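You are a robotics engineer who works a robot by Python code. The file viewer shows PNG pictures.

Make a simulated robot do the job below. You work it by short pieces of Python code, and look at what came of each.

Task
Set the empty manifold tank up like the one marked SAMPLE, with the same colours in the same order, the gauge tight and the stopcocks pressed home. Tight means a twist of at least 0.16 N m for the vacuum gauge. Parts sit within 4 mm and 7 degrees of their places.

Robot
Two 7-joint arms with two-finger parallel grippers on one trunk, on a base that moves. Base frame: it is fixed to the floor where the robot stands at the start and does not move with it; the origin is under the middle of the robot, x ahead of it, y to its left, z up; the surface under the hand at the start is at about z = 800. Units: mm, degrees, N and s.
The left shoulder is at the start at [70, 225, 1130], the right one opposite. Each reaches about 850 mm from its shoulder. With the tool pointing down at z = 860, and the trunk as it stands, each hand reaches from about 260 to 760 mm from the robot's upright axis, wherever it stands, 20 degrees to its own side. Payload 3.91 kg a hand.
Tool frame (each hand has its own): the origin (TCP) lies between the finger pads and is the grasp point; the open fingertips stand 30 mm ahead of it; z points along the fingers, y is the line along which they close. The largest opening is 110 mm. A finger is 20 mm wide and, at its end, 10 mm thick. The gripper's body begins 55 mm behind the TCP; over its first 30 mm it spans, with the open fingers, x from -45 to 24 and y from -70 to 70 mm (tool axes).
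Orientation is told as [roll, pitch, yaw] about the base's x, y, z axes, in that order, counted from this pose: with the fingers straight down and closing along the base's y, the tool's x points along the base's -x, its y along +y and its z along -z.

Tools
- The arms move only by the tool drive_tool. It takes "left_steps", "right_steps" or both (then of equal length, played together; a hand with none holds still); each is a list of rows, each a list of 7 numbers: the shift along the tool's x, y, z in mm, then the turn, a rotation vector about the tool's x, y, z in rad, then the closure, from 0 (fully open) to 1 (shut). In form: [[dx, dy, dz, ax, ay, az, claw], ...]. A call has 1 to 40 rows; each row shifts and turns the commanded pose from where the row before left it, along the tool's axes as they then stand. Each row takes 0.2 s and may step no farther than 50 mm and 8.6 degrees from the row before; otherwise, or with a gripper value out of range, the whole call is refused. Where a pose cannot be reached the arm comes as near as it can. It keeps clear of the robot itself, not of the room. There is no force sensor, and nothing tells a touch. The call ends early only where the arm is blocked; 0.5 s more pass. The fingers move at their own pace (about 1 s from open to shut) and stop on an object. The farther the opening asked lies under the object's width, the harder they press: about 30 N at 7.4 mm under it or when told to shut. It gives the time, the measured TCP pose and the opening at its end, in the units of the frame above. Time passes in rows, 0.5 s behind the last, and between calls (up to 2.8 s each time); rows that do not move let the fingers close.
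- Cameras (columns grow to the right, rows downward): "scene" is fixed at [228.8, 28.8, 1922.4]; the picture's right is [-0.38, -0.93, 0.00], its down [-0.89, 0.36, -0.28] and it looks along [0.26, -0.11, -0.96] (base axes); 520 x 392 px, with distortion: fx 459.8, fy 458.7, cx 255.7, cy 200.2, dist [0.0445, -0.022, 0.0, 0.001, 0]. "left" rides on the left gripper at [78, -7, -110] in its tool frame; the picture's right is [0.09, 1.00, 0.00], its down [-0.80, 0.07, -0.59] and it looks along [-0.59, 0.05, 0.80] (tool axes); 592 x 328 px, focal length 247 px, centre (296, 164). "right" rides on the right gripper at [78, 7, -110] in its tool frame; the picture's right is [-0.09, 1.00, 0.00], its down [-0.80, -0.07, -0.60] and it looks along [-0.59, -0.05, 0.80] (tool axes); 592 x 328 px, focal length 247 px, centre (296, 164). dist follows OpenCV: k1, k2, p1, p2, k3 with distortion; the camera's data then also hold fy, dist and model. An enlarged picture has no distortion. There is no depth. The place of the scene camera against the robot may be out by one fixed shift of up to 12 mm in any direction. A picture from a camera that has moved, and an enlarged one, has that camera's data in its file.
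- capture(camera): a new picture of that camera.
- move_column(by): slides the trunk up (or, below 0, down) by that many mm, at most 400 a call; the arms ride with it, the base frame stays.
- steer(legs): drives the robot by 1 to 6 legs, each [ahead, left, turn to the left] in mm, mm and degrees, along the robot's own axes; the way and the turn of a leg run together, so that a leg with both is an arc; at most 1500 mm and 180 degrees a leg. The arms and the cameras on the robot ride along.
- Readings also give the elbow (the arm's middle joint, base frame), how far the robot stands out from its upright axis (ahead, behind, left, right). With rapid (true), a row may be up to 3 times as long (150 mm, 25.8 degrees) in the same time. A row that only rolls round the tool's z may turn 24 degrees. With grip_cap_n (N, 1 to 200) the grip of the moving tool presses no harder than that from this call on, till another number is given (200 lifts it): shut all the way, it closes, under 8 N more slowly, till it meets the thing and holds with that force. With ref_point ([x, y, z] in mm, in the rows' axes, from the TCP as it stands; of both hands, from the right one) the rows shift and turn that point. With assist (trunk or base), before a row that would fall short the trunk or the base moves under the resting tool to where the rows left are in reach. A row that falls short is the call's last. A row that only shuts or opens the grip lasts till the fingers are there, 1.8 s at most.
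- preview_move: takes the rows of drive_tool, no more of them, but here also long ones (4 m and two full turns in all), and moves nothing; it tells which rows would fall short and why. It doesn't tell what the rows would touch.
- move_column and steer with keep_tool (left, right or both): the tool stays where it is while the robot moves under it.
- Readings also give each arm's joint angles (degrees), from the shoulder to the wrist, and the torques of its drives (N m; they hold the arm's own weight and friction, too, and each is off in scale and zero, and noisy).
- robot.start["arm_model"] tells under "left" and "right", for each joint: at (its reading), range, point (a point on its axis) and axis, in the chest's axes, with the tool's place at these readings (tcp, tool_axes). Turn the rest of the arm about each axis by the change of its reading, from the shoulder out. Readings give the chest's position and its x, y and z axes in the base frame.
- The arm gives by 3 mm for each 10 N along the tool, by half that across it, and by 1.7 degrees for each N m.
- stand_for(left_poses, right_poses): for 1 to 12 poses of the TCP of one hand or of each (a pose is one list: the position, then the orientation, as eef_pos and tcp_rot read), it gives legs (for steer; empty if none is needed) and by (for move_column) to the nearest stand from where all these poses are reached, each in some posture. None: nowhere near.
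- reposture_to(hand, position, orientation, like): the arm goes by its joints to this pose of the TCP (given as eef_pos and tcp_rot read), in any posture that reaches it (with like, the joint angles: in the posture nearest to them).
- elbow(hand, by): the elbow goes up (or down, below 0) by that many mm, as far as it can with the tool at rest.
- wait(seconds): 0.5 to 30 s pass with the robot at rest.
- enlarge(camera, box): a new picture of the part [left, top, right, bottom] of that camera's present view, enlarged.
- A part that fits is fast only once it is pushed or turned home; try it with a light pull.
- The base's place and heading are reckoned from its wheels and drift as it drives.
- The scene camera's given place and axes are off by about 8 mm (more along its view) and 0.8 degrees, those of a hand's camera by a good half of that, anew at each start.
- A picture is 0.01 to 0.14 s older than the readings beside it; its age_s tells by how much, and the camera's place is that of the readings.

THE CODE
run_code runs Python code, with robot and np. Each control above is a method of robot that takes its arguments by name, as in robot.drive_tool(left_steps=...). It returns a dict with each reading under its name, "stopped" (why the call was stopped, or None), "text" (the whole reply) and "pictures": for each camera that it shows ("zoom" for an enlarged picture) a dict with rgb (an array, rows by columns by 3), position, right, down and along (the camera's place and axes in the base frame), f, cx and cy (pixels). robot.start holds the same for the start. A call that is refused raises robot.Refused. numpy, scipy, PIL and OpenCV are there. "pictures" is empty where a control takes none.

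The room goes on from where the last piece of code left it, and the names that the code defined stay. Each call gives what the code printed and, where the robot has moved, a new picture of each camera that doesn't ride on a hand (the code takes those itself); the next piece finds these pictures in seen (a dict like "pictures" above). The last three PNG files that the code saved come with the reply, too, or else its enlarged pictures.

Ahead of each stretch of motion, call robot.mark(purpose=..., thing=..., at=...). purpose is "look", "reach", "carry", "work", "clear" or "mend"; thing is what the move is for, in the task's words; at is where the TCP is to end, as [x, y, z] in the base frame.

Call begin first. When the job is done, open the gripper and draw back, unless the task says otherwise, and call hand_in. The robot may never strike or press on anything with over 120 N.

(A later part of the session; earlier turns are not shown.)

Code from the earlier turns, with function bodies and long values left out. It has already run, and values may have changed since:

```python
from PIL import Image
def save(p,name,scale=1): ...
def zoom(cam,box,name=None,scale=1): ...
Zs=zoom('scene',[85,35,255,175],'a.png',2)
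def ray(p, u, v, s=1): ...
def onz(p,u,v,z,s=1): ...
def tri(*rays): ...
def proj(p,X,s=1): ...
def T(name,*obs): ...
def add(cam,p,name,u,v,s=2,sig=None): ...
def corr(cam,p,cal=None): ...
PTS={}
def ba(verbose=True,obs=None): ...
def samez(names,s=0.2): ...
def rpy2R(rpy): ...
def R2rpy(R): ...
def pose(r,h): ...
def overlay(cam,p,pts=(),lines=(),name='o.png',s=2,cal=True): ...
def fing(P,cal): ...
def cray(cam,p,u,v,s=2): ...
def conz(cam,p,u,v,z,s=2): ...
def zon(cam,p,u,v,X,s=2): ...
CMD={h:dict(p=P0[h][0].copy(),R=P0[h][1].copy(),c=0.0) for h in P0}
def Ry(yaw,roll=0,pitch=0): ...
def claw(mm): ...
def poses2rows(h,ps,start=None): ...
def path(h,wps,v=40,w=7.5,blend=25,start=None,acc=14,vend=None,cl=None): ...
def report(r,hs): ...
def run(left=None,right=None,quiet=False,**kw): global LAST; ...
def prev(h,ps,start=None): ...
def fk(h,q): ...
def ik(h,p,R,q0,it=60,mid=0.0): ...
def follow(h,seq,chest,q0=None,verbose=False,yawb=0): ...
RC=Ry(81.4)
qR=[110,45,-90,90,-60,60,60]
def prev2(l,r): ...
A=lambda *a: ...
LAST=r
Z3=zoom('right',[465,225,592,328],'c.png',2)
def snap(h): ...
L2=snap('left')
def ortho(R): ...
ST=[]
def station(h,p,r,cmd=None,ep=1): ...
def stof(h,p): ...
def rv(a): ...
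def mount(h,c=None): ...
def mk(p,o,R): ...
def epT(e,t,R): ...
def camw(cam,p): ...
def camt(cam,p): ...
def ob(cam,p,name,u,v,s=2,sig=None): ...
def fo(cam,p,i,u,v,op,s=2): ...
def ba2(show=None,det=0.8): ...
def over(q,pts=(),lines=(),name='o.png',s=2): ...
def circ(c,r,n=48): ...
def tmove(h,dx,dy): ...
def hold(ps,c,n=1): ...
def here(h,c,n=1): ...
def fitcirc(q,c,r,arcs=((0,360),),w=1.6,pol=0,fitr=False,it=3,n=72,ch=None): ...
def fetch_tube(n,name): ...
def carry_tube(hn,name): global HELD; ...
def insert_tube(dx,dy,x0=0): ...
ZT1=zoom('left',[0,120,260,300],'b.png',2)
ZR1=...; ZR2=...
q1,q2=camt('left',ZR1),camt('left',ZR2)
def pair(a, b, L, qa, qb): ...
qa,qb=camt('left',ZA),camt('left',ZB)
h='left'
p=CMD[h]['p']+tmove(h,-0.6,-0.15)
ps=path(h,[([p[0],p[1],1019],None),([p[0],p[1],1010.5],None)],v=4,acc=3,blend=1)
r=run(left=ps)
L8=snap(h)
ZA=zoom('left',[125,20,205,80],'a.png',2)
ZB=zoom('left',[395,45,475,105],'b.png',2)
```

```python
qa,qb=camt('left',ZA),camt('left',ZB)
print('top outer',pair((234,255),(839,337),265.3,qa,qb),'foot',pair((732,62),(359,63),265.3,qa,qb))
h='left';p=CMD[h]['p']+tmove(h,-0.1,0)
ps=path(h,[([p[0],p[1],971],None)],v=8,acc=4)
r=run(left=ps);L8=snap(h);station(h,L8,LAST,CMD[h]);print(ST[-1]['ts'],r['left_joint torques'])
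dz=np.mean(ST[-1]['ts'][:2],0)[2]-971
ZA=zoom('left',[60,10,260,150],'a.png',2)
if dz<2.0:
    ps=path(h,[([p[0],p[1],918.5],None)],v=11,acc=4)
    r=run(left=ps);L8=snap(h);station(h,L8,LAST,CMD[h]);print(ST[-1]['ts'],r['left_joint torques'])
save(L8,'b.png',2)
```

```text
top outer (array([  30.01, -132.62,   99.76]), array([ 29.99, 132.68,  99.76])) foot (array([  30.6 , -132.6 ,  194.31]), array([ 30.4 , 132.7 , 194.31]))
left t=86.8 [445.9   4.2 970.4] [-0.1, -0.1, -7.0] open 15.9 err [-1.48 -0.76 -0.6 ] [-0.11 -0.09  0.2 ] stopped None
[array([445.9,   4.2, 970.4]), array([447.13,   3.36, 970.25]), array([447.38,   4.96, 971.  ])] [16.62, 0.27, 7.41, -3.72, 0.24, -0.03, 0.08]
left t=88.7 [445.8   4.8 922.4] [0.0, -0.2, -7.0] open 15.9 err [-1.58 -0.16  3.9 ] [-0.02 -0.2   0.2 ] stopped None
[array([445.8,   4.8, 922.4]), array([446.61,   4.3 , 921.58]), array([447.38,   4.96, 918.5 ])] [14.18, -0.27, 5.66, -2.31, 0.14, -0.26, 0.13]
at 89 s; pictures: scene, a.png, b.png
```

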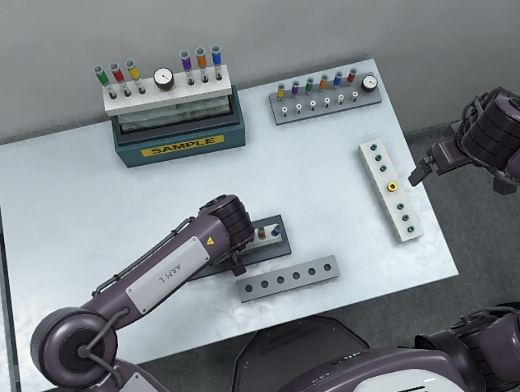

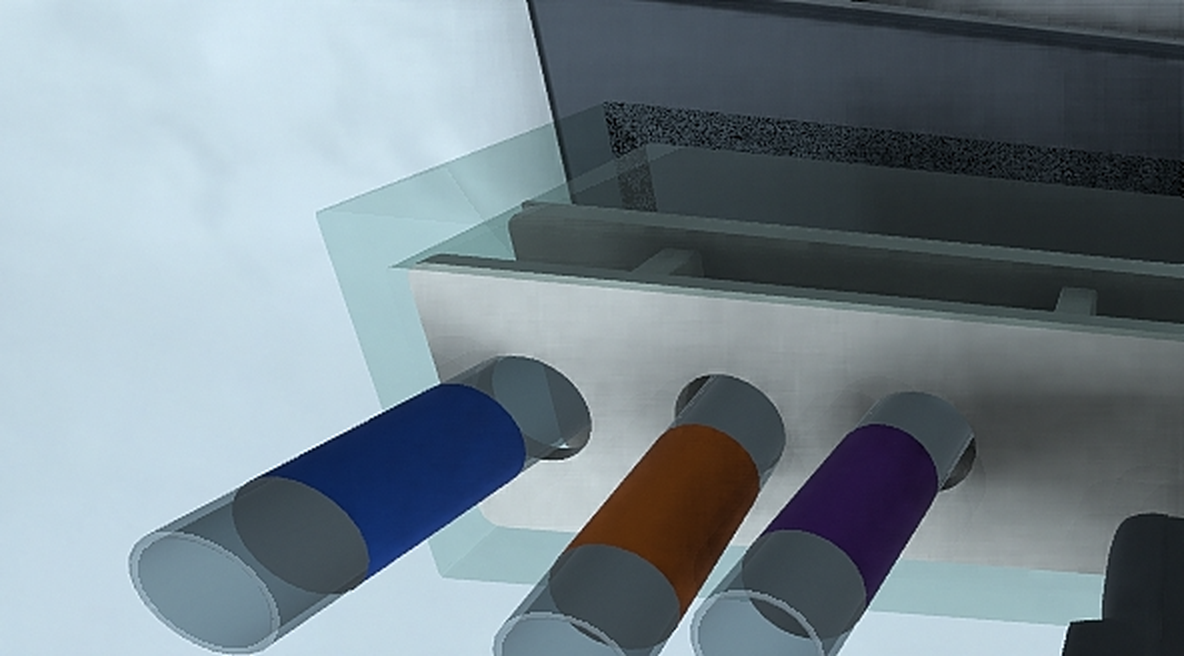

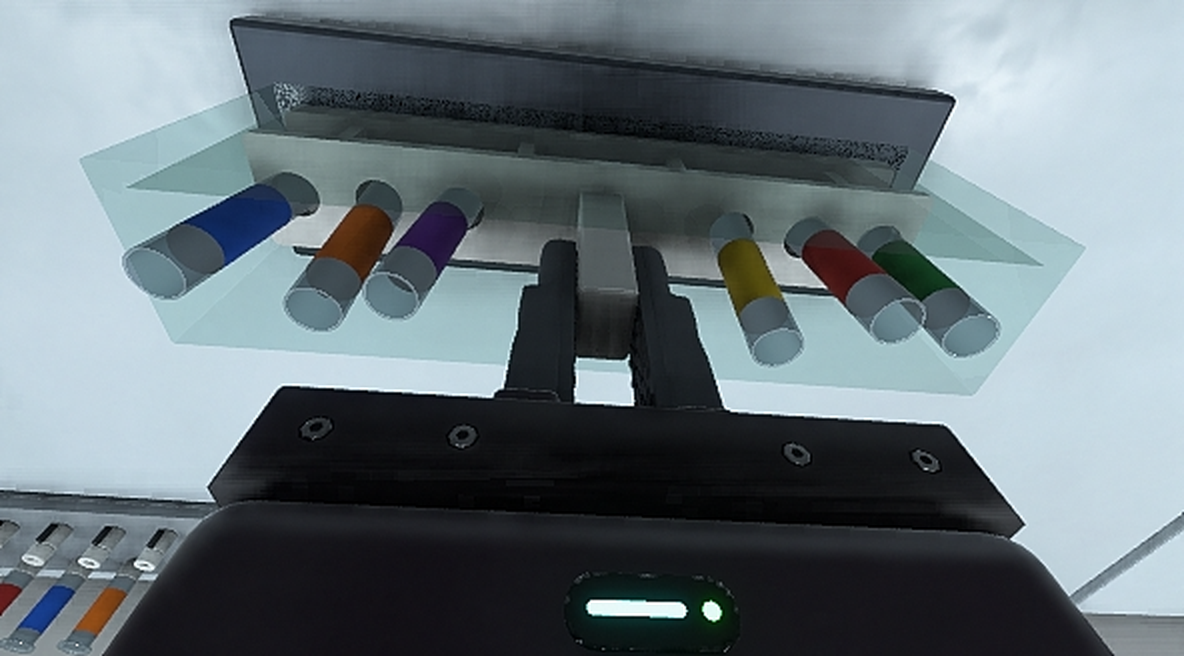

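```python
ZA=zoom('left',[30,25,190,115],'a.png',2);ZB=zoom('left',[400,55,560,145],'b.png',2)
ZC=zoom('left',[40,100,200,190],'c.png',2)
```

```text
at 89 s; pictures: a.png, b.png, c.png
```

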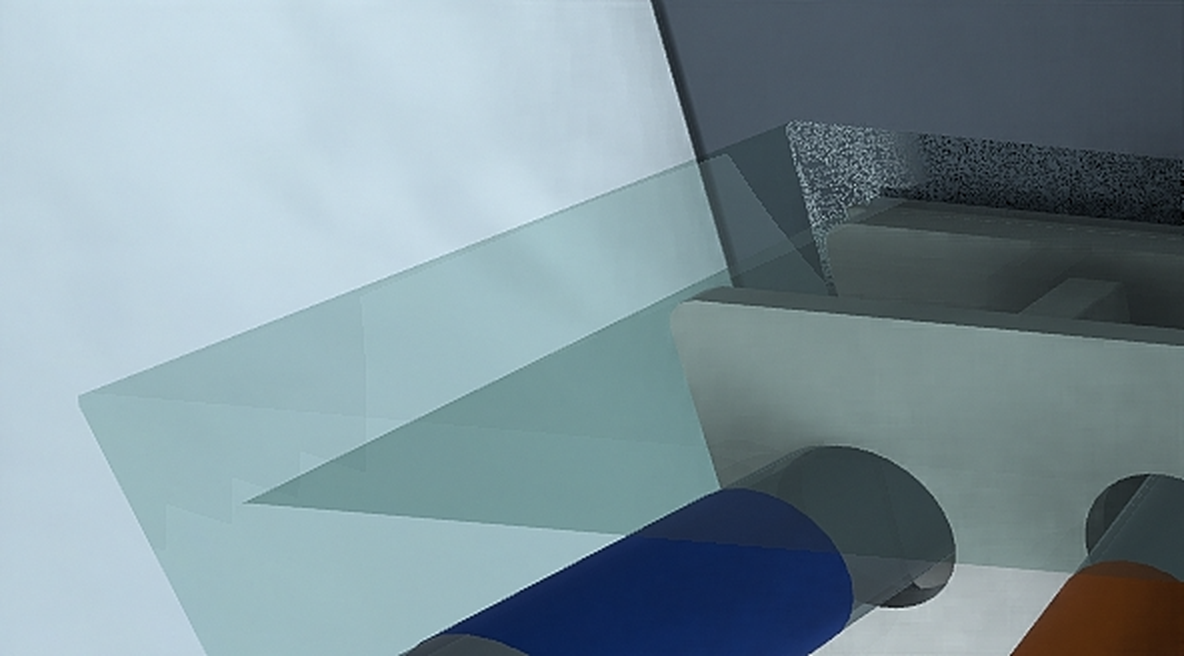

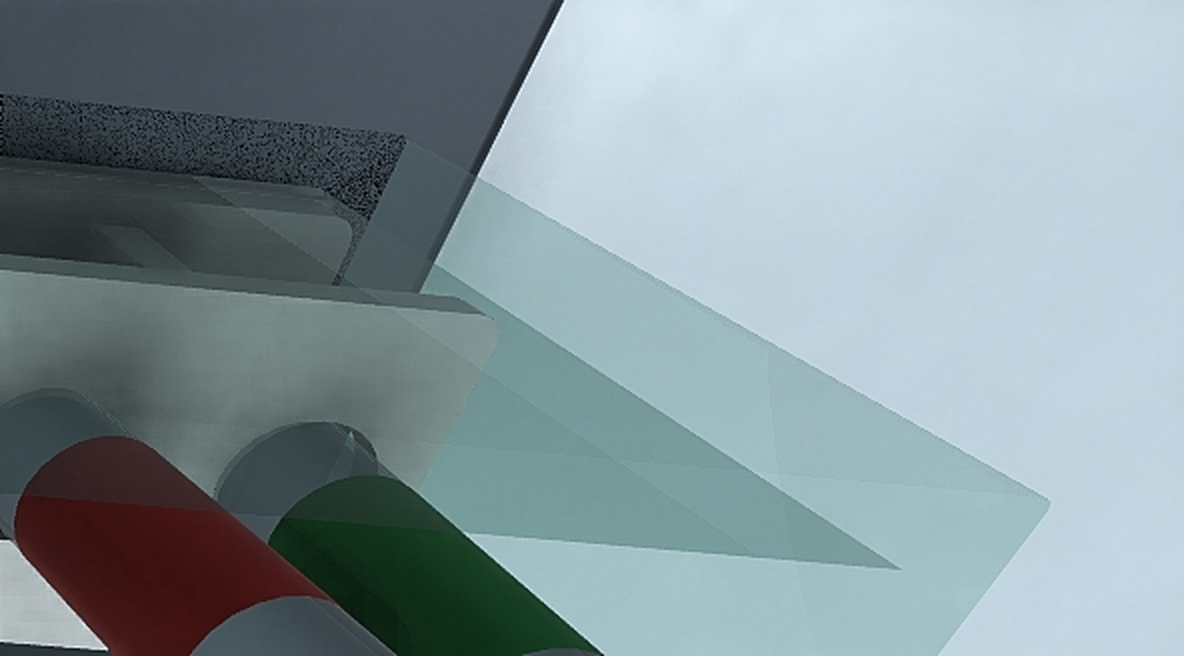

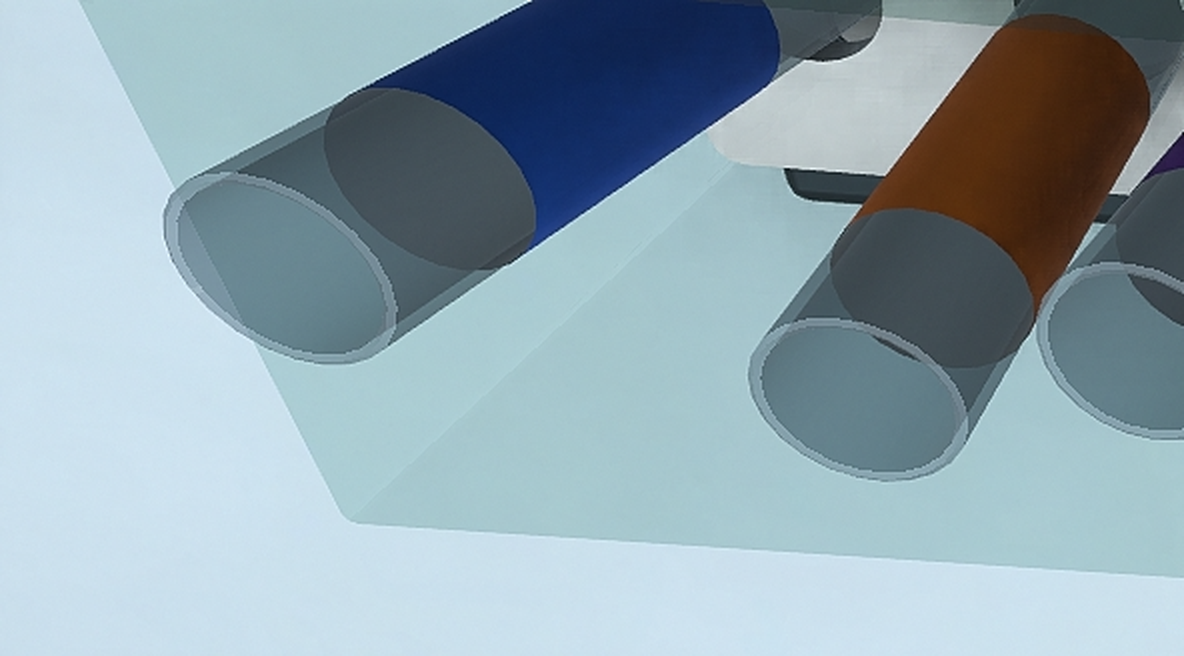

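```python
qa,qb,qc=camt('left',ZA),camt('left',ZB),camt('left',ZC)
print('top outer',pair((77,397),(1052,501),265.3,qa,qb),'foot',pair((787,121),(407,135),265.3,qa,qb))
print('inner',pair((244,502),(902,570),251.3,qa,qb))
print('far corner',onz(qc,348,522,10.7,2))
for z in(102,103,104,105):print('rack bottom',z,onz(qa,890,197,z,2),onz(qb,320,187,z,2))
q=camt('left',L8)
for n,uv in dict(blue=(153,273),orange=(313,308),purple=(392,295),yellow=(777,346),red=(898,320),green=(971,334)).items(): print(n,onz(q,*uv,0.3,2))
print(fitcirc(qc,onz(qc,281,268,0.3,2),7.4,pol=-1,fitr=True,w=0.8))
# sample tube/rack heights for comparison
q=camw('right',Z3);qs=camw('scene',Zs)
print([onz(qs,*uv,1000,2) for uv in[(160,422),(862,300)]])
```

```text
top outer (array([  29.64, -132.1 ,   11.61]), array([ 29.82, 133.2 ,  11.61])) foot (array([  30.27, -132.1 ,  105.67]), array([ 30.25, 133.2 , 105.67]))
inner (array([  22.75, -125.01,   12.37]), array([ 22.72, 126.29,  12.37]))
far corner [ -26.96 -131.05   10.7 ]
rack bottom 102 [  24.33 -121.01  102.  ] [ 24.31 123.27 102.  ]
rack bottom 103 [  24.08 -121.52  103.  ] [ 24.06 123.9  103.  ]
rack bottom 104 [  23.82 -122.03  104.  ] [ 23.8  124.53 104.  ]
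rack bottom 105 [  23.56 -122.54  105.  ] [ 23.54 125.16 105.  ]
blue [   5.39 -117.01    0.3 ]
orange [ -2.06 -78.83   0.3 ]
purple [  4.09 -57.03   0.3 ]
yellow [-3.7  51.29  0.3 ]
red [ 8.34 82.3   0.3 ]
green [  5.49 105.59   0.3 ]
(array([   4.94, -116.62,    0.3 ]), np.float64(7.300353747847286), 0.1326586764815776)
[array([ 795.41,  146.37, 1000.  ]), array([ 743.61, -127.01, 1000.  ])]
at 89 s; pictures: none, as the robot has not moved
```

```python
def aimR(az,tilt):
    a,t=np.radians(az),np.radians(tilt)
    z=np.array([np.sin(t)*np.cos(a),np.sin(t)*np.sin(a),-np.cos(t)]);mx=np.array([np.cos(t)*np.cos(a),np.cos(t)*np.sin(a),np.sin(t)])
    x=-mx;return np.array([x,np.cross(z,x),z]).T
h='left';p=CMD[h]['p'].copy()
for az,tilt,C in[(-65,45,[310,400,1070]),(-65,40,[310,400,1080]),(-50,40,[310,400,1080])]:
    Rk=aimR(az,tilt);tp=np.array(C)-Rk@mount('left')[0]
    ps=path(h,[([p[0],p[1],1000],None),(tp,Rk)],v=40,blend=30,start=dict(CMD[h],c=claw(36)))
    m,Rm=mount('left');q=mk(L8,np.array(C,float),Rk@Rm)
    print(tp,R2rpy(Rk),len(ps),prev(h,ps),proj(q,np.array([[433,141,910],[490,133,910],[401,-123,910],[446,5,1000]])).round(0).tolist())
```

```text
[ 378.07  282.35 1046.99] [  0. -45. -65.] 14 every row is in reach [[288.0, 72.0], [322.0, 87.0], [217.0, 121.0], [254.0, 159.0]]
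[ 377.    284.63 1045.28] [  0. -40. -65.] 14 every row is in reach [[287.0, 89.0], [319.0, 104.0], [216.0, 139.0], [253.0, 175.0]]
[ 404.58  305.91 1045.28] [  0. -40. -50.] 12 every row is in reach [[227.0, 80.0], [260.0, 99.0], [141.0, 124.0], [183.0, 167.0]]
at 89 s; pictures: scene
```

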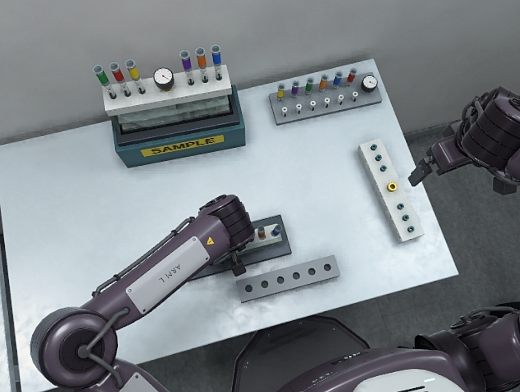

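```python
h='left';p=CMD[h]['p'].copy()
Rk=aimR(-71,47);tp=np.array([315,405,1070])-Rk@mount('left')[0]
robot.mark(purpose='clear',thing='tube rack',at=list(map(float,tp)))
run(left=[(p+[0,0,2.5],CMD[h]['R'],claw(36))]*3,quiet=True)
ps=path(h,[([p[0],p[1],1005],None),(tp,Rk)],v=38,blend=28,acc=12,cl=(0.0,0.3,1))
t=prev(h,ps);print(t)
if 'every row' in t:
    r=run(left=ps);L9=snap(h);station(h,L9,LAST,CMD[h])
    over(camw('left',L9),[PTS[n] for n in PTS],name='a.png')
    ZA=zoom('left',[210,30,390,150],'b.png',2)
    ZS=zoom('scene',[158,205,298,295],'c.png',2)
```

```text
every row is in reach
left t=94.4 [ 369.5  279.3 1050.1] [-0.3, -47.0, -70.7] open 110.0 err [-1.13 -0.9  -1.63] [-0.07  0.19  0.08] stopped None
at 94 s; pictures: scene, a.png, b.png, c.png
```

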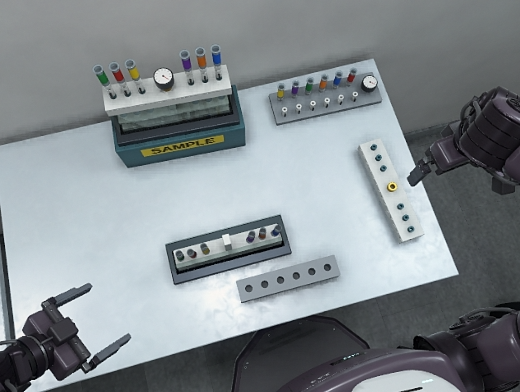

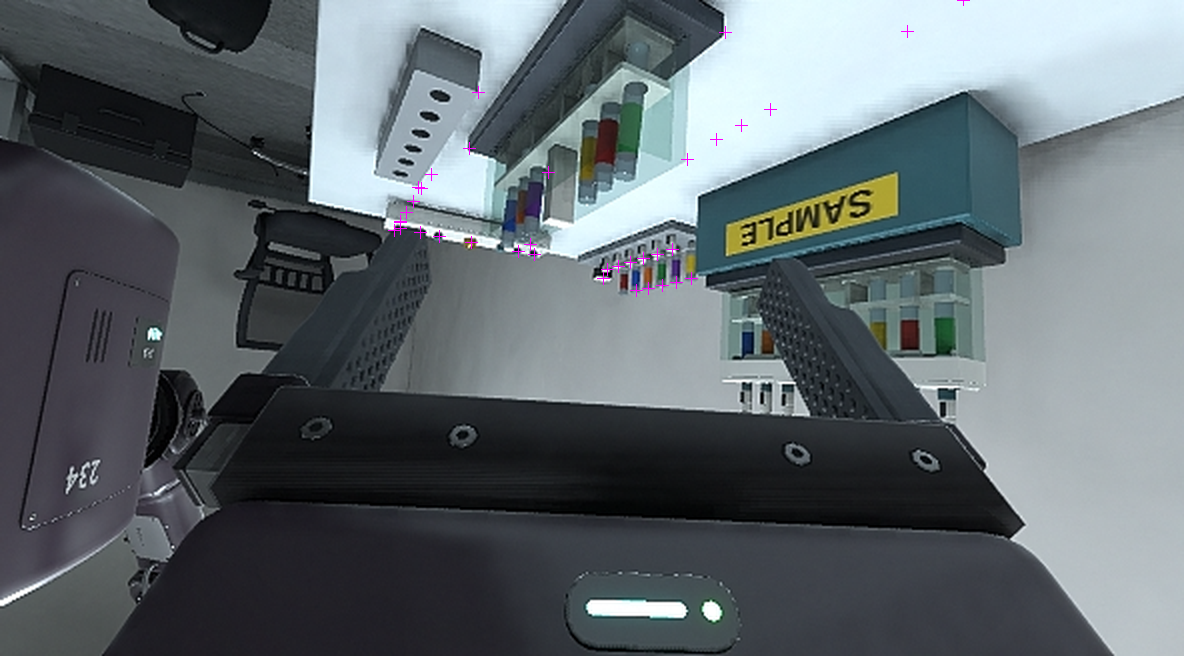

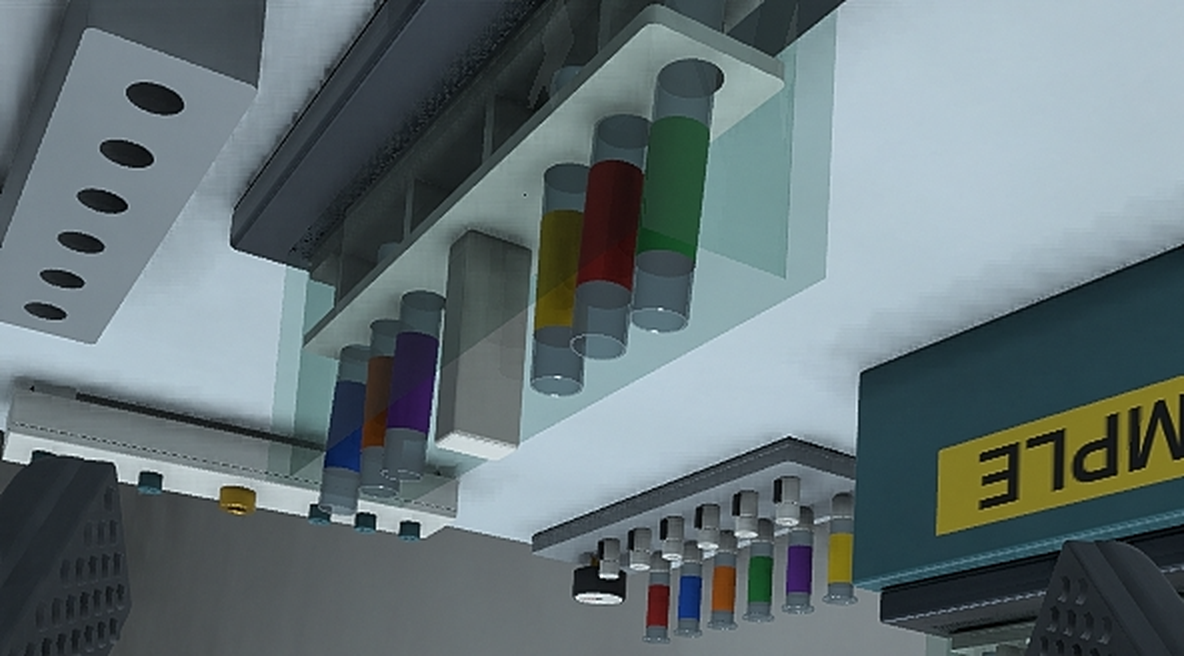

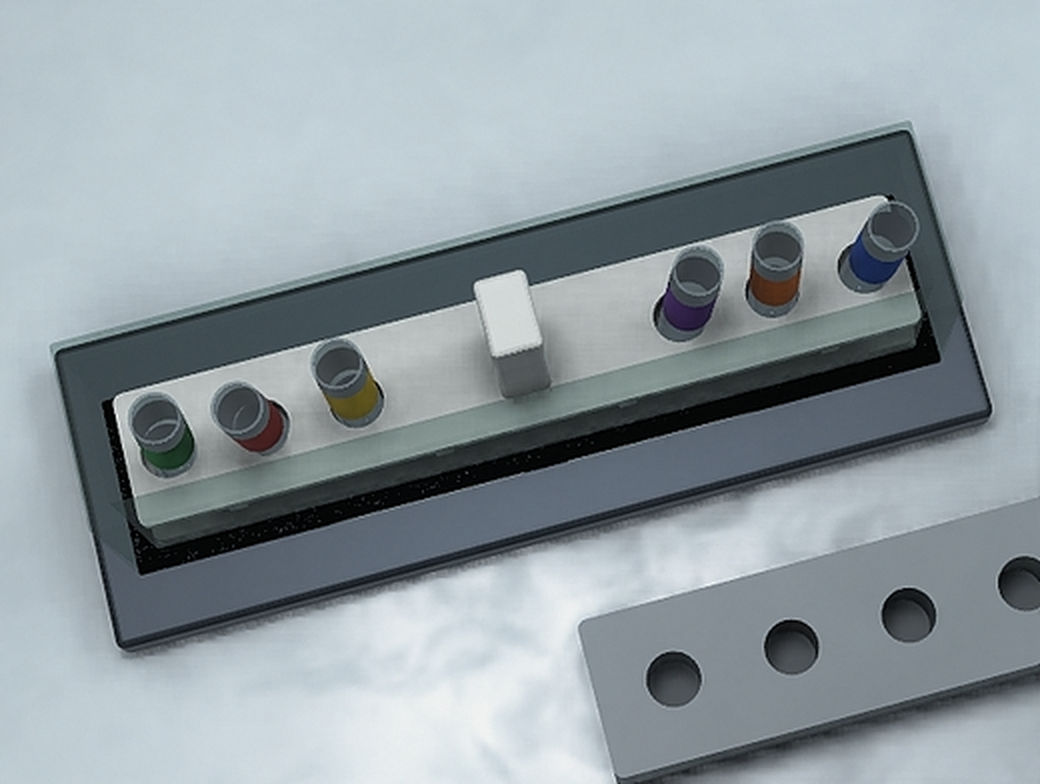

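```python
def rot180(name):
    Image.open(name).rotate(180).save(name)
ZA=zoom('left',[185,85,285,140],'a.png',2)
ZB=zoom('left',[410,140,510,215],'b.png',2)
ZC=zoom('left',[350,150,420,215],'c.png',2)
```

```text
at 94 s; pictures: a.png, b.png, c.png
```

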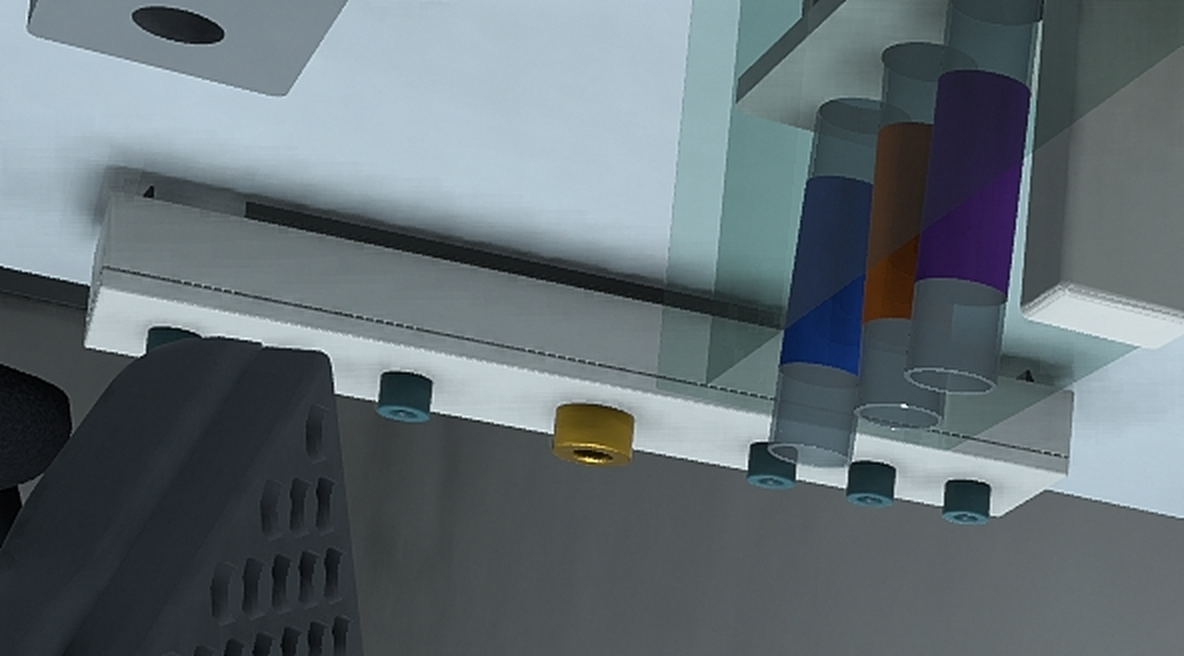

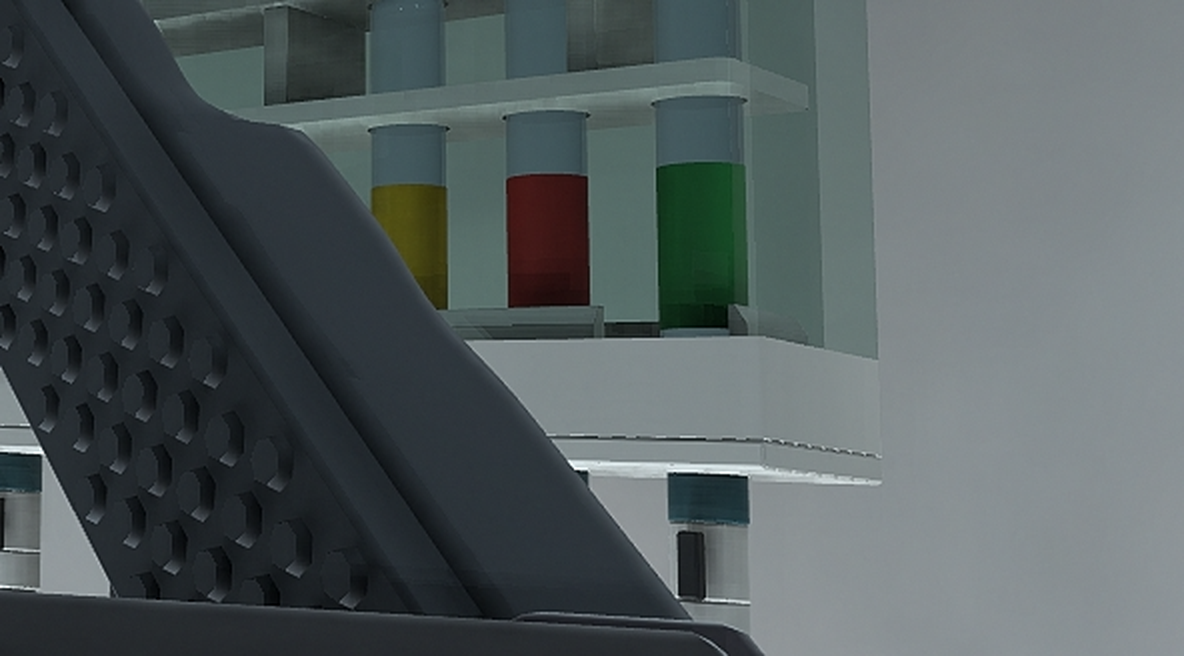

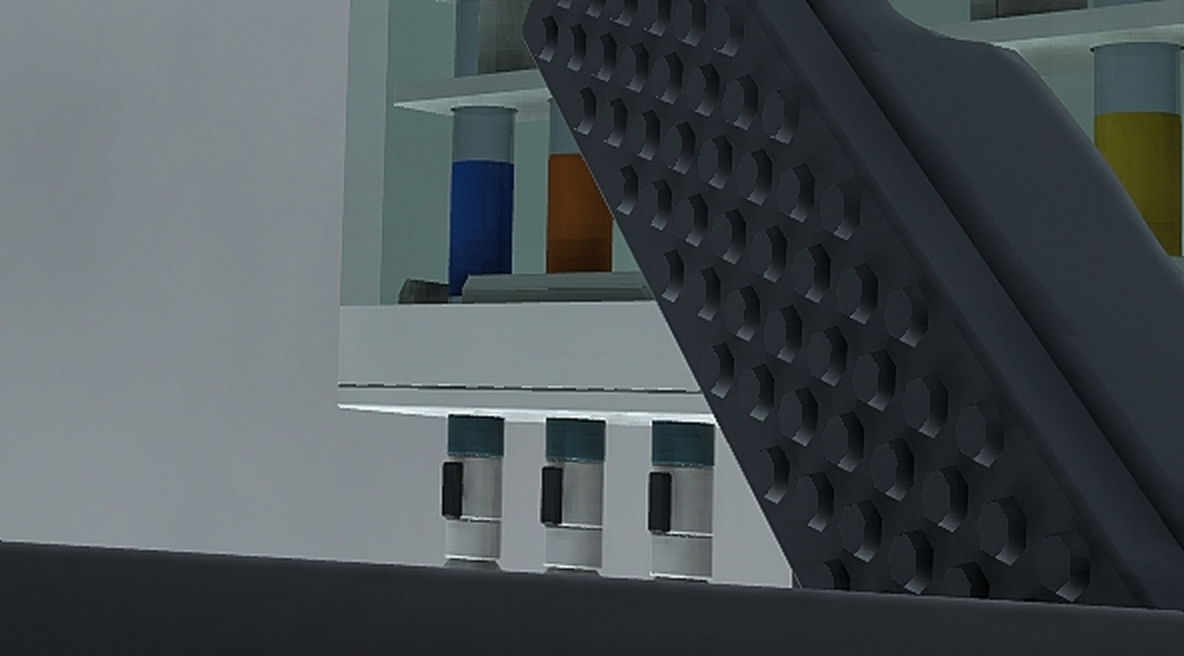

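```python
print(LAST['chest position'],LAST['right_joint angles'],LAST['trunk travel left (down, up)'])
seq=[([436,-423,930],Ry(-3.2)),([436,-423,840],Ry(-3.2)),([436,-423,1000],Ry(-3.2)),([440,-200,1000],Ry(40)),([446,5,1000],Ry(83)),([446,5,945],Ry(83))]
for dz in(0,100,180):
    print(dz);follow('right',seq,np.array([3,-81,1129+dz]),[120,50,-100,110,-65,20,110],True)
print('final')
seqF2=[([446,5,1000],Ry(83)),([715,-498,900],Ry(171)),([715,-498,850],Ry(171)),([446,5,1000],Ry(173)),([728,-261,850],Ry(171)),([700,-450,850],Ry(171)),([460,116,1030],Ry(173)),([460,116,975],Ry(173)),([432,-106,1030],Ry(173)),([772,-268,950],RC),([772,-268,885],RC),([744,-456,950],RC),([744,-456,885],RC),([460,116,1090],Ry(83)),([460,116,1020],Ry(83)),([432,-106,1090],Ry(83))]
for dx,dy,dz in[(100,-80,100),(120,-80,100),(120,-80,150),(120,-40,100),(130,-40,150),(130,-80,50),(130,-80,0)]:
    print(dx,dy,dz,follow('right',seqF2,np.array([3+dx,-1+dy,1129+dz]),qR))
```

```text
[3.3, -79.7, 1128.7] [-0.6, 139.9, 21.2, 110.8, -84.0, 52.7, 124.0] [-625.0, 315.0]
0
[ 436. -423.  930.] [ 131.   64. -128.  109.  -84.   16.  133.] 0.0 elbow [ 187.61 -567.69 1215.43]
[ 436. -423.  840.] [ 102.   68. -110.  106.  -80.    2.  131.] 0.0 elbow [ 198.56 -575.48 1151.69]
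[ 436. -423. 1000.] [ 149.   56. -141.  108.  -84.   28.  132.] 0.0 elbow [ 172.95 -548.02 1273.08]
[ 440. -200. 1000.] [ 133.   30. -118.  109.  -74.   33.  125.] 0.0 elbow [ 271.74 -438.75 1307.24]
[ 446.    5. 1000.] [ 130.   -6. -113.   83.  -67.   43.   96.] 0.0 elbow [ 302.35 -255.94 1313.31]
[446.   5. 945.] [ 121.   -5. -113.   84.  -67.   34.   97.] 0.0 elbow [ 326.37 -257.85 1278.44]
100
[ 436. -423.  930.] [ 100.   68. -109.  106.  -80.    1.  131.] 0.0 elbow [ 199.57 -575.4  1246.11]
[ 436. -423.  840.] [ 76.  65. -96.  98. -72.  -8. 125.] 0.0 elbow [ 207.7  -569.45 1194.06]
[ 436. -423. 1000.] [ 120.   66. -120.  108.  -84.   10.  132.] 0.0 elbow [ 192.19 -572.75 1289.39]
[ 440. -200. 1000.] [ 116.   32. -116.  110.  -72.   17.  126.] 0.0 elbow [ 310.09 -447.27 1340.04]
[ 446.    5. 1000.] [ 114.   -6. -113.   84.  -67.   27.   97.] 0.0 elbow [ 342.72 -257.5  1345.53]
[446.   5. 945.] [ 105.   -6. -113.   81.  -68.   19.   94.] 0.0 elbow [ 357.56 -256.04 1300.04]
180
[ 436. -423.  930.] [ 79.  66. -98.  99. -73.  -7. 126.] 0.0 elbow [ 207.15 -570.55 1280.72]
[ 436. -423.  840.] [ 57.  60. -85.  88. -66. -15. 117.] 0.0 elbow [ 210.75 -555.25 1221.74]
[ 436. -423. 1000.] [  97.   68. -107.  105.  -79.   -0.  130.] 0.0 elbow [ 200.44 -575.29 1319.64]
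[ 440. -200. 1000.] [ 101.   32. -113.  106.  -71.    5.  123.] 0.0 elbow [ 329.63 -448.31 1355.39]
[ 446.    5. 1000.] [ 101.   -6. -112.   79.  -69.   15.   93.] 0.0 elbow [ 361.99 -255.23 1357.59]
[446.   5. 945.] [  90.   -6. -111.   74.  -70.    6.   88.] 0.0 elbow [ 365.5  -253.2  1305.03]
final
100 -80 100 [(0, 18, 5), (0, 9, 5), (0, 14, 5), (0, 19, 2), (0, 12, 5), (0, 12, 5), (0, 0, 2), (0, 0, 2), (0, 18, 5), (0, 4, 3), (0, 0, 3), (0, 9, 5), (0, 12, 3), (0, 0, 2), (0, 0, 2), (0, 16, 5)]
120 -80 100 [(0, 19, 5), (0, 9, 5), (0, 11, 5), (0, 19, 2), (0, 12, 5), (0, 12, 5), (0, 0, 2), (0, 0, 2), (0, 15, 4), (0, 8, 5), (0, 12, 5), (0, 6, 5), (0, 9, 5), (0, 1, 2), (0, 0, 2), (0, 16, 5)]
120 -80 150 [(0, 18, 5), (0, 12, 5), (0, 15, 5), (0, 17, 2), (0, 14, 5), (0, 15, 5), (0, 0, 2), (1, 0, 2), (0, 17, 4), (0, 10, 5), (0, 14, 3), (0, 8, 5), (0, 14, 5), (0, 0, 2), (0, 0, 2), (0, 16, 4)]
120 -40 100 [(0, 19, 5), (0, 8, 5), (0, 12, 5), (0, 21, 5), (0, 12, 5), (0, 12, 5), (0, 7, 2), (0, 5, 2), (0, 11, 4), (0, 8, 5), (0, 11, 5), (0, 6, 5), (0, 12, 5), (0, 9, 2), (0, 7, 2), (0, 12, 4)]
130 -40 150 [(0, 18, 5), (0, 12, 5), (0, 18, 5), (0, 20, 5), (0, 15, 5), (0, 15, 5), (0, 5, 2), (0, 4, 2), (0, 10, 4), (0, 9, 5), (0, 13, 5), (0, 8, 5), (0, 16, 5), (0, 7, 2), (0, 6, 2), (0, 9, 4)]
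130 -80 50 [(0, 19, 5), (0, 6, 5), (0, 9, 5), (0, 21, 2), (0, 12, 5), (0, 9, 5), (0, 1, 2), (0, 0, 2), (0, 14, 4), (0, 7, 5), (0, 9, 5), (0, 4, 5), (0, 7, 5), (0, 2, 2), (0, 0, 2), (0, 15, 5)]
130 -80 0 [(0, 19, 5), (0, 3, 5), (0, 6, 5), (0, 21, 5), (0, 10, 5), (0, 7, 5), (0, 1, 2), (0, 0, 2), (0, 16, 5), (0, 6, 5), (0, 8, 5), (0, 1, 5), (0, 4, 5), (0, 1, 2), (0, 1, 2), (0, 13, 5)]
at 94 s; pictures: none, as the robot has not moved
```

```python
o1,d1=ray(camw('left',L2),165,197,2);o2,d2=ray(camw('left',ZT1),90,502,2)
ts=np.linalg.solve(np.c_[d1[:2],-d2[:2]],o2[:2]-o1[:2]);print('column edge',o1+ts[0]*d1)
for dx,dy,yaw,dz in[(50,-80,20,100),(60,-80,20,100),(40,-80,25,100),(70,-80,15,100),(60,-80,20,150),(60,-80,20,0)]:
    print(dx,dy,yaw,dz,follow('right',seq+seqF2,np.array([3+dx,dy,1129+dz]),[120,50,-100,110,-65,20,110],yawb=yaw))
follow('right',seq+seqF2,np.array([63,-80,1229]),[120,50,-100,110,-65,20,110],True,yawb=20)
follow('left',[(CMD['left']['p'],CMD['left']['R'])],np.array([63,-80,1229]),LAST['left_joint angles'],True,yawb=20)
```

```text
column edge [ -65.7  -164.39  630.38]
50 -80 20 100 [(0, 14, 4), (0, 22, 4), (0, 11, 4), (0, 4, 4), (29, 0, 1), (41, 0, 1), (29, 0, 1), (0, 2, 1), (44, 0, 1), (29, 0, 1), (25, 0, 1), (5, 0, 1), (95, 0, 1), (104, 0, 1), (0, 5, 2), (12, 0, 1), (32, 0, 1), (0, 5, 1), (47, 0, 1), (216, 0, 3), (217, 0, 3), (250, 0, 2)]
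60 -80 20 100 [(0, 12, 4), (0, 21, 4), (0, 9, 4), (0, 2, 4), (30, 0, 1), (42, 0, 1), (30, 0, 1), (0, 4, 1), (54, 0, 1), (30, 0, 1), (20, 0, 1), (0, 0, 1), (95, 0, 1), (104, 0, 1), (0, 5, 2), (6, 0, 1), (26, 0, 1), (0, 7, 1), (12, 0, 1), (219, 0, 3), (220, 0, 3), (251, 0, 2)]
40 -80 25 100 [(0, 14, 4), (0, 22, 4), (0, 11, 4), (0, 2, 4), (8, 0, 1), (19, 0, 1), (8, 0, 1), (0, 6, 1), (23, 0, 1), (8, 0, 1), (12, 0, 1), (0, 1, 1), (149, 0, 1), (80, 0, 1), (0, 7, 4), (0, 0, 2), (18, 0, 1), (0, 8, 1), (11, 0, 1), (80, 0, 1), (72, 0, 1), (0, 9, 4)]
70 -80 15 100 [(0, 12, 4), (0, 21, 4), (0, 9, 4), (0, 4, 4), (51, 0, 1), (63, 0, 1), (51, 0, 1), (0, 1, 1), (47, 0, 1), (51, 0, 1), (37, 0, 1), (10, 0, 1), (118, 0, 1), (128, 0, 1), (0, 0, 2), (23, 0, 1), (43, 0, 1), (0, 3, 1), (12, 0, 1), (114, 0, 1), (120, 0, 1), (0, 1, 2)]
60 -80 20 150 [(0, 17, 4), (0, 27, 4), (0, 11, 4), (0, 4, 4), (40, 0, 1), (58, 0, 1), (40, 0, 1), (46, 0, 1), (85, 0, 1), (40, 0, 1), (51, 0, 1), (70, 0, 1), (103, 0, 1), (118, 0, 1), (0, 3, 2), (20, 0, 1), (51, 0, 1), (0, 0, 1), (126, 0, 1), (94, 0, 1), (106, 0, 1), (0, 5, 2)]
60 -80 20 0 [(0, 9, 4), (0, 11, 4), (0, 8, 2), (0, 3, 4), (25, 0, 2), (25, 0, 1), (25, 0, 2), (0, 15, 2), (0, 13, 1), (25, 0, 2), (0, 3, 2), (0, 18, 2), (235, 0, 2), (258, 0, 1), (172, 0, 2), (78, 0, 1), (119, 0, 1), (12, 0, 1), (18, 0, 1), (286, 0, 2), (294, 0, 2), (189, 0, 2)]
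[ 296.19 -529.89  930.  ] [ 37. 120. -64. 131. -58.   4. 132.] 0.0 elbow [  54.7  -572.24 1342.82]
[ 296.19 -529.89  840.  ] [ 31. 108. -73. 123. -48.  -7. 128.] 0.0 elbow [  95.17 -594.85 1297.22]
[ 296.19 -529.89 1000.  ] [ 38. 129. -52. 135. -64.  16. 133.] 0.0 elbow [  29.21 -547.29 1374.97]
[ 376.22 -321.7  1000.  ] [-27. 126.  28. 142. -62.  16. 143.] 0.0 elbow [ 229.92 -539.49 1386.96]
[ 451.97 -131.12 1000.  ] [-66. 147.  71. 121. -68.  14. 115.] 30.0 elbow [ 370.79 -451.32 1331.2 ]
[ 451.97 -131.12  945.  ] [-66. 147.  61. 122. -57.   8. 114.] 41.6 elbow [ 371.42 -452.61 1327.77]
[ 451.97 -131.12 1000.  ] [-66. 147.  71. 121. -68.  14. 115.] 30.0 elbow [ 370.79 -451.32 1331.2 ]
[ 532.72 -695.79  900.  ] [-61. 131.  -0.  62. -30.  44. -39.] 0.1 elbow [ 309.4  -531.66 1307.48]
[ 532.72 -695.79  850.  ] [-66. 123.  16.  60. -51.  40. -55.] 54.0 elbow [ 291.04 -551.93 1281.55]
[ 451.97 -131.12 1000.  ] [-66. 147.  71. 121. -68.  14.  25.] 30.0 elbow [ 370.79 -451.32 1331.2 ]
[ 625.99 -477.53  850.  ] [-66. 147.  13.  77. -26.  29. -11.] 20.1 elbow [ 368.91 -463.49 1316.13]
[ 535.04 -645.55  850.  ] [-66. 132.   4.  68. -28.  36. -32.] 0.1 elbow [ 319.68 -527.31 1294.53]
[ 503.09  -31.6  1030.  ] [-66. 147.  74. 116. -58.  14.  25.] 95.2 elbow [ 370.55 -451.06 1332.15]
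[503.09 -31.6  975.  ] [-66. 147.  65. 118. -50.  10.  24.] 104.4 elbow [ 371.19 -451.96 1329.29]
[ 400.85 -230.64 1030.  ] [-39. 142.  50. 135. -60.  24.  27.] 0.0 elbow [ 294.33 -476.79 1411.98]
[ 664.94 -499.15  950.  ] [-66. 147.  25.  61. -50.  40.  60.] 6.4 elbow [ 370.39 -460.01 1318.35]
[ 664.94 -499.15  885.  ] [-66. 147.  15.  69. -30.  35.  74.] 26.0 elbow [ 369.21 -462.86 1316.46]
[ 574.33 -666.24  950.  ] [-58. 136.   2.  60. -37.  48.  51.] 0.1 elbow [ 324.34 -510.95 1326.89]
[ 574.33 -666.24  885.  ] [-66. 136.   1.  60. -26.  46.  59.] 12.1 elbow [ 336.03 -510.19 1300.88]
[ 503.09  -31.6  1090.  ] [ 105.   -5. -147.   38.   84.   99.  172.] 219.4 elbow [ 421.22 -268.03 1292.37]
[ 503.09  -31.6  1020.  ] [  80.  -17. -147.    2.   84.   99.  172.] 220.3 elbow [ 406.89 -207.73 1165.45]
[ 400.85 -230.64 1090.  ] [ -14.  -23.   13.  144.   84. -115.  172.] 251.0 elbow [  80.93 -190.94  955.2 ]
[ 475.27  153.26 1051.73] [ 73.  81. -68. 112. -68.  39.  40.] 0.0 elbow [ 194.3   439.39 1217.43]
at 94 s; pictures: none, as the robot has not moved
```

```python
for dx,dy,yaw,dz in[(50,-80,20,100),(60,-80,20,100),(70,-80,15,100),(80,-70,12,100),(70,-80,15,150)]:
    print(dx,dy,yaw,dz,follow('right',seqF2,np.array([3+dx,dy,1129+dz]),[110,10,-110,110,-65,20,110],yawb=yaw))
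follow('right',seqF2,np.array([73,-80,1229]),[110,10,-110,110,-65,20,110],True,yawb=15);
```

```text
50 -80 20 100 [(0, 15, 5), (0, 7, 5), (0, 12, 5), (0, 16, 5), (0, 12, 5), (0, 12, 5), (0, 17, 5), (0, 17, 5), (0, 10, 5), (0, 5, 5), (0, 9, 5), (0, 3, 5), (0, 10, 5), (0, 15, 5), (0, 15, 5), (0, 7, 5)]
60 -80 20 100 [(0, 15, 5), (0, 7, 5), (0, 12, 5), (0, 17, 5), (0, 12, 5), (0, 12, 5), (0, 18, 5), (0, 17, 5), (0, 9, 4), (0, 5, 5), (0, 9, 5), (0, 2, 5), (0, 8, 5), (0, 15, 5), (0, 15, 5), (0, 7, 5)]
70 -80 15 100 [(0, 16, 5), (0, 7, 5), (0, 11, 5), (0, 18, 5), (0, 12, 5), (0, 12, 5), (0, 17, 2), (0, 17, 2), (0, 12, 4), (0, 6, 5), (0, 9, 5), (0, 3, 5), (0, 9, 5), (0, 16, 5), (0, 16, 5), (0, 10, 5)]
80 -70 12 100 [(0, 17, 5), (0, 7, 5), (0, 11, 5), (0, 19, 5), (0, 12, 5), (0, 12, 5), (0, 15, 2), (0, 15, 2), (0, 11, 4), (0, 6, 5), (0, 9, 5), (0, 4, 5), (0, 9, 5), (0, 16, 2), (0, 16, 2), (0, 11, 5)]
70 -80 15 150 [(0, 16, 5), (0, 12, 5), (0, 18, 5), (0, 18, 5), (0, 15, 5), (0, 16, 5), (0, 17, 2), (0, 16, 5), (0, 13, 4), (0, 8, 5), (0, 15, 5), (0, 7, 5), (0, 15, 5), (0, 16, 5), (0, 15, 5), (0, 12, 4)]
[ 455.29  -94.44 1000.  ] [ 117.   15. -111.  112.  -67.   19.  118.] 0.0 elbow [ 403.99 -364.14 1359.07]
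[ 584.94 -649.92  900.  ] [  90.   56. -110.   42.  -76.   14.  -78.] 0.0 elbow [ 324.57 -540.63 1222.57]
[ 584.94 -649.92  850.  ] [  81.   52. -105.   36.  -72.   14.  -79.] 0.0 elbow [ 334.92 -529.26 1192.74]
[ 455.29  -94.44 1000.  ] [ 119.   15. -113.  113.  -65.   20.   29.] 0.0 elbow [ 401.63 -361.97 1364.74]
[ 658.84 -424.36  850.  ] [  85.   37. -107.   54.  -71.    8.  -47.] 0.0 elbow [ 388.99 -469.11 1201.59]
[ 582.87 -599.67  850.  ] [  81.   58. -102.   53.  -72.    7.  -69.] 0.0 elbow [ 314.02 -546.75 1199.44]
[ 497.54    9.16 1030.  ] [ 120.   -5. -112.   88.  -65.   31.   26.] 0.0 elbow [ 398.76 -257.94 1374.59]
[497.54   9.16 975.  ] [ 112.   -6. -113.   87.  -66.   23.   25.] 0.0 elbow [ 417.85 -255.84 1332.3 ]
[ 413.04 -198.03 1030.  ] [ 126.   37. -113.  132.  -71.   21.   24.] 0.0 elbow [ 346.41 -470.45 1370.35]
[ 699.52 -442.51  950.  ] [  97.   28. -120.   39.  -78.   25.   36.] 0.0 elbow [ 411.42 -429.32 1255.19]
[ 699.52 -442.51  885.  ] [  88.   26. -114.   32.  -74.   20.   33.] 0.1 elbow [ 417.09 -417.54 1210.94]
[ 623.82 -616.86  950.  ] [  97.   47. -117.   37.  -80.   20.   14.] 0.0 elbow [ 356.12 -511.43 1248.18]
[ 623.82 -616.86  885.  ] [  86.   45. -111.   31.  -75.   19.   13.] 0.1 elbow [ 364.87 -501.7  1209.31]
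[ 497.54    9.16 1090.  ] [ 128.   -5. -111.   87.  -68.   39.  114.] 0.0 elbow [ 376.97 -259.99 1408.6 ]
[ 497.54    9.16 1020.  ] [ 117.   -5. -111.   87.  -68.   29.  115.] 0.0 elbow [ 406.04 -259.64 1361.3 ]
[ 413.04 -198.03 1090.  ] [ 135.   38. -111.  131.  -73.   32.  113.] 0.0 elbow [ 318.07 -473.1  1402.41]
at 94 s; pictures: none, as the robot has not moved
```

```python
robot.mark(purpose='reach',thing='lid',at=[436.,-423.,840.])
r=robot.move_column(by=140,keep_tool='both');LAST=r;print(r['text'])
q,e,_=ik('right',np.array([436,-423,940.])-np.array(r['chest position']),Ry(-3.2),[92,66,-104,103,-77,-2,130],mid=0.3);print(q,e)
r=robot.reposture_to(hand='right',position=[436,-423,940],orientation=[0,0,-3.2],like=[float(a) for a in q]);LAST=r;print(r['text'])
CMD['right']=dict(p=np.array([436,-423,940.]),R=Ry(-3.2),c=0.0)
R2=snap('right');station('right',R2,LAST,CMD['right'])
over(camw('right',R2),[PTS[n] for n in PTS],name='a.png')
ZL=zoom('right',[190,0,400,200],'b.png',2)
```

```text
time: 97.1
left_eef_pos: [368.4, 279.0, 1048.8]
left_tcp_rot: [-0.3, -47.0, -70.6]
left_opening: 110.0
left_joint angles: [89.5, 106.2, -93.9, 114.6, -60.2, 39.0, 36.5]
left_joint torques: [6.04, 0.21, 8.52, 1.27, 0.77, 0.49, 0.16]
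left_elbow: [6.0, 440.1, 1269.2]
right_eef_pos: [381.2, -414.2, 1123.1]
right_tcp_rot: [0.0, 0.2, 0.0]
right_opening: 109.9
right_joint angles: [-9.7, 126.8, 16.2, 123.7, -70.8, 31.6, 137.7]
right_joint torques: [9.48, 9.09, 6.29, -4.51, -0.08, 0.14, -0.07]
right_elbow: [119.7, -543.2, 1446.0]
trunk travel left (down, up): [-765.0, 175.0]
robot x, y, heading: [-2.5, -79.3, -0.3]
stands out: [441.0, 265.0, 575.0, 542.0]
chest position: [2.8, -79.4, 1267.9]
chest axes: [[1.0, -0.0006, -0.0024], [0.0006, 1.0, -0.0006], [0.0024, 0.0006, 1.0]]
[  91.81   67.57 -104.7   103.6   -77.27   -2.21  128.87] 0.031325214211694326
time: 101.6
left_eef_pos: [369.8, 278.6, 1050.4]
left_tcp_rot: [-0.3, -47.0, -70.6]
left_opening: 110.0
left_joint angles: [89.6, 106.3, -93.8, 114.7, -60.4, 39.0, 36.5]
left_joint torques: [5.35, -0.51, 7.9, 1.45, 0.92, 0.59, 0.1]
left_elbow: [4.0, 435.5, 1269.6]
right_eef_pos: [435.6, -422.2, 939.4]
right_tcp_rot: [0.1, -0.1, -3.4]
right_opening: 109.9
right_joint angles: [89.5, 68.4, -101.4, 104.4, -78.3, -3.1, 129.1]
right_joint torques: [13.31, 0.77, 8.28, 0.49, 0.01, 0.02, -0.04]
right_elbow: [195.7, -578.4, 1262.5]
trunk travel left (down, up): [-765.0, 175.0]
robot x, y, heading: [-2.5, -79.3, -0.3]
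stands out: [492.0, 265.0, 574.0, 566.0]
chest position: [2.2, -78.8, 1269.1]
chest axes: [[1.0, -0.0007, -0.0028], [0.0007, 1.0, -0.0004], [0.0028, 0.0004, 1.0]]
at 102 s; pictures: scene, a.png, b.png
```

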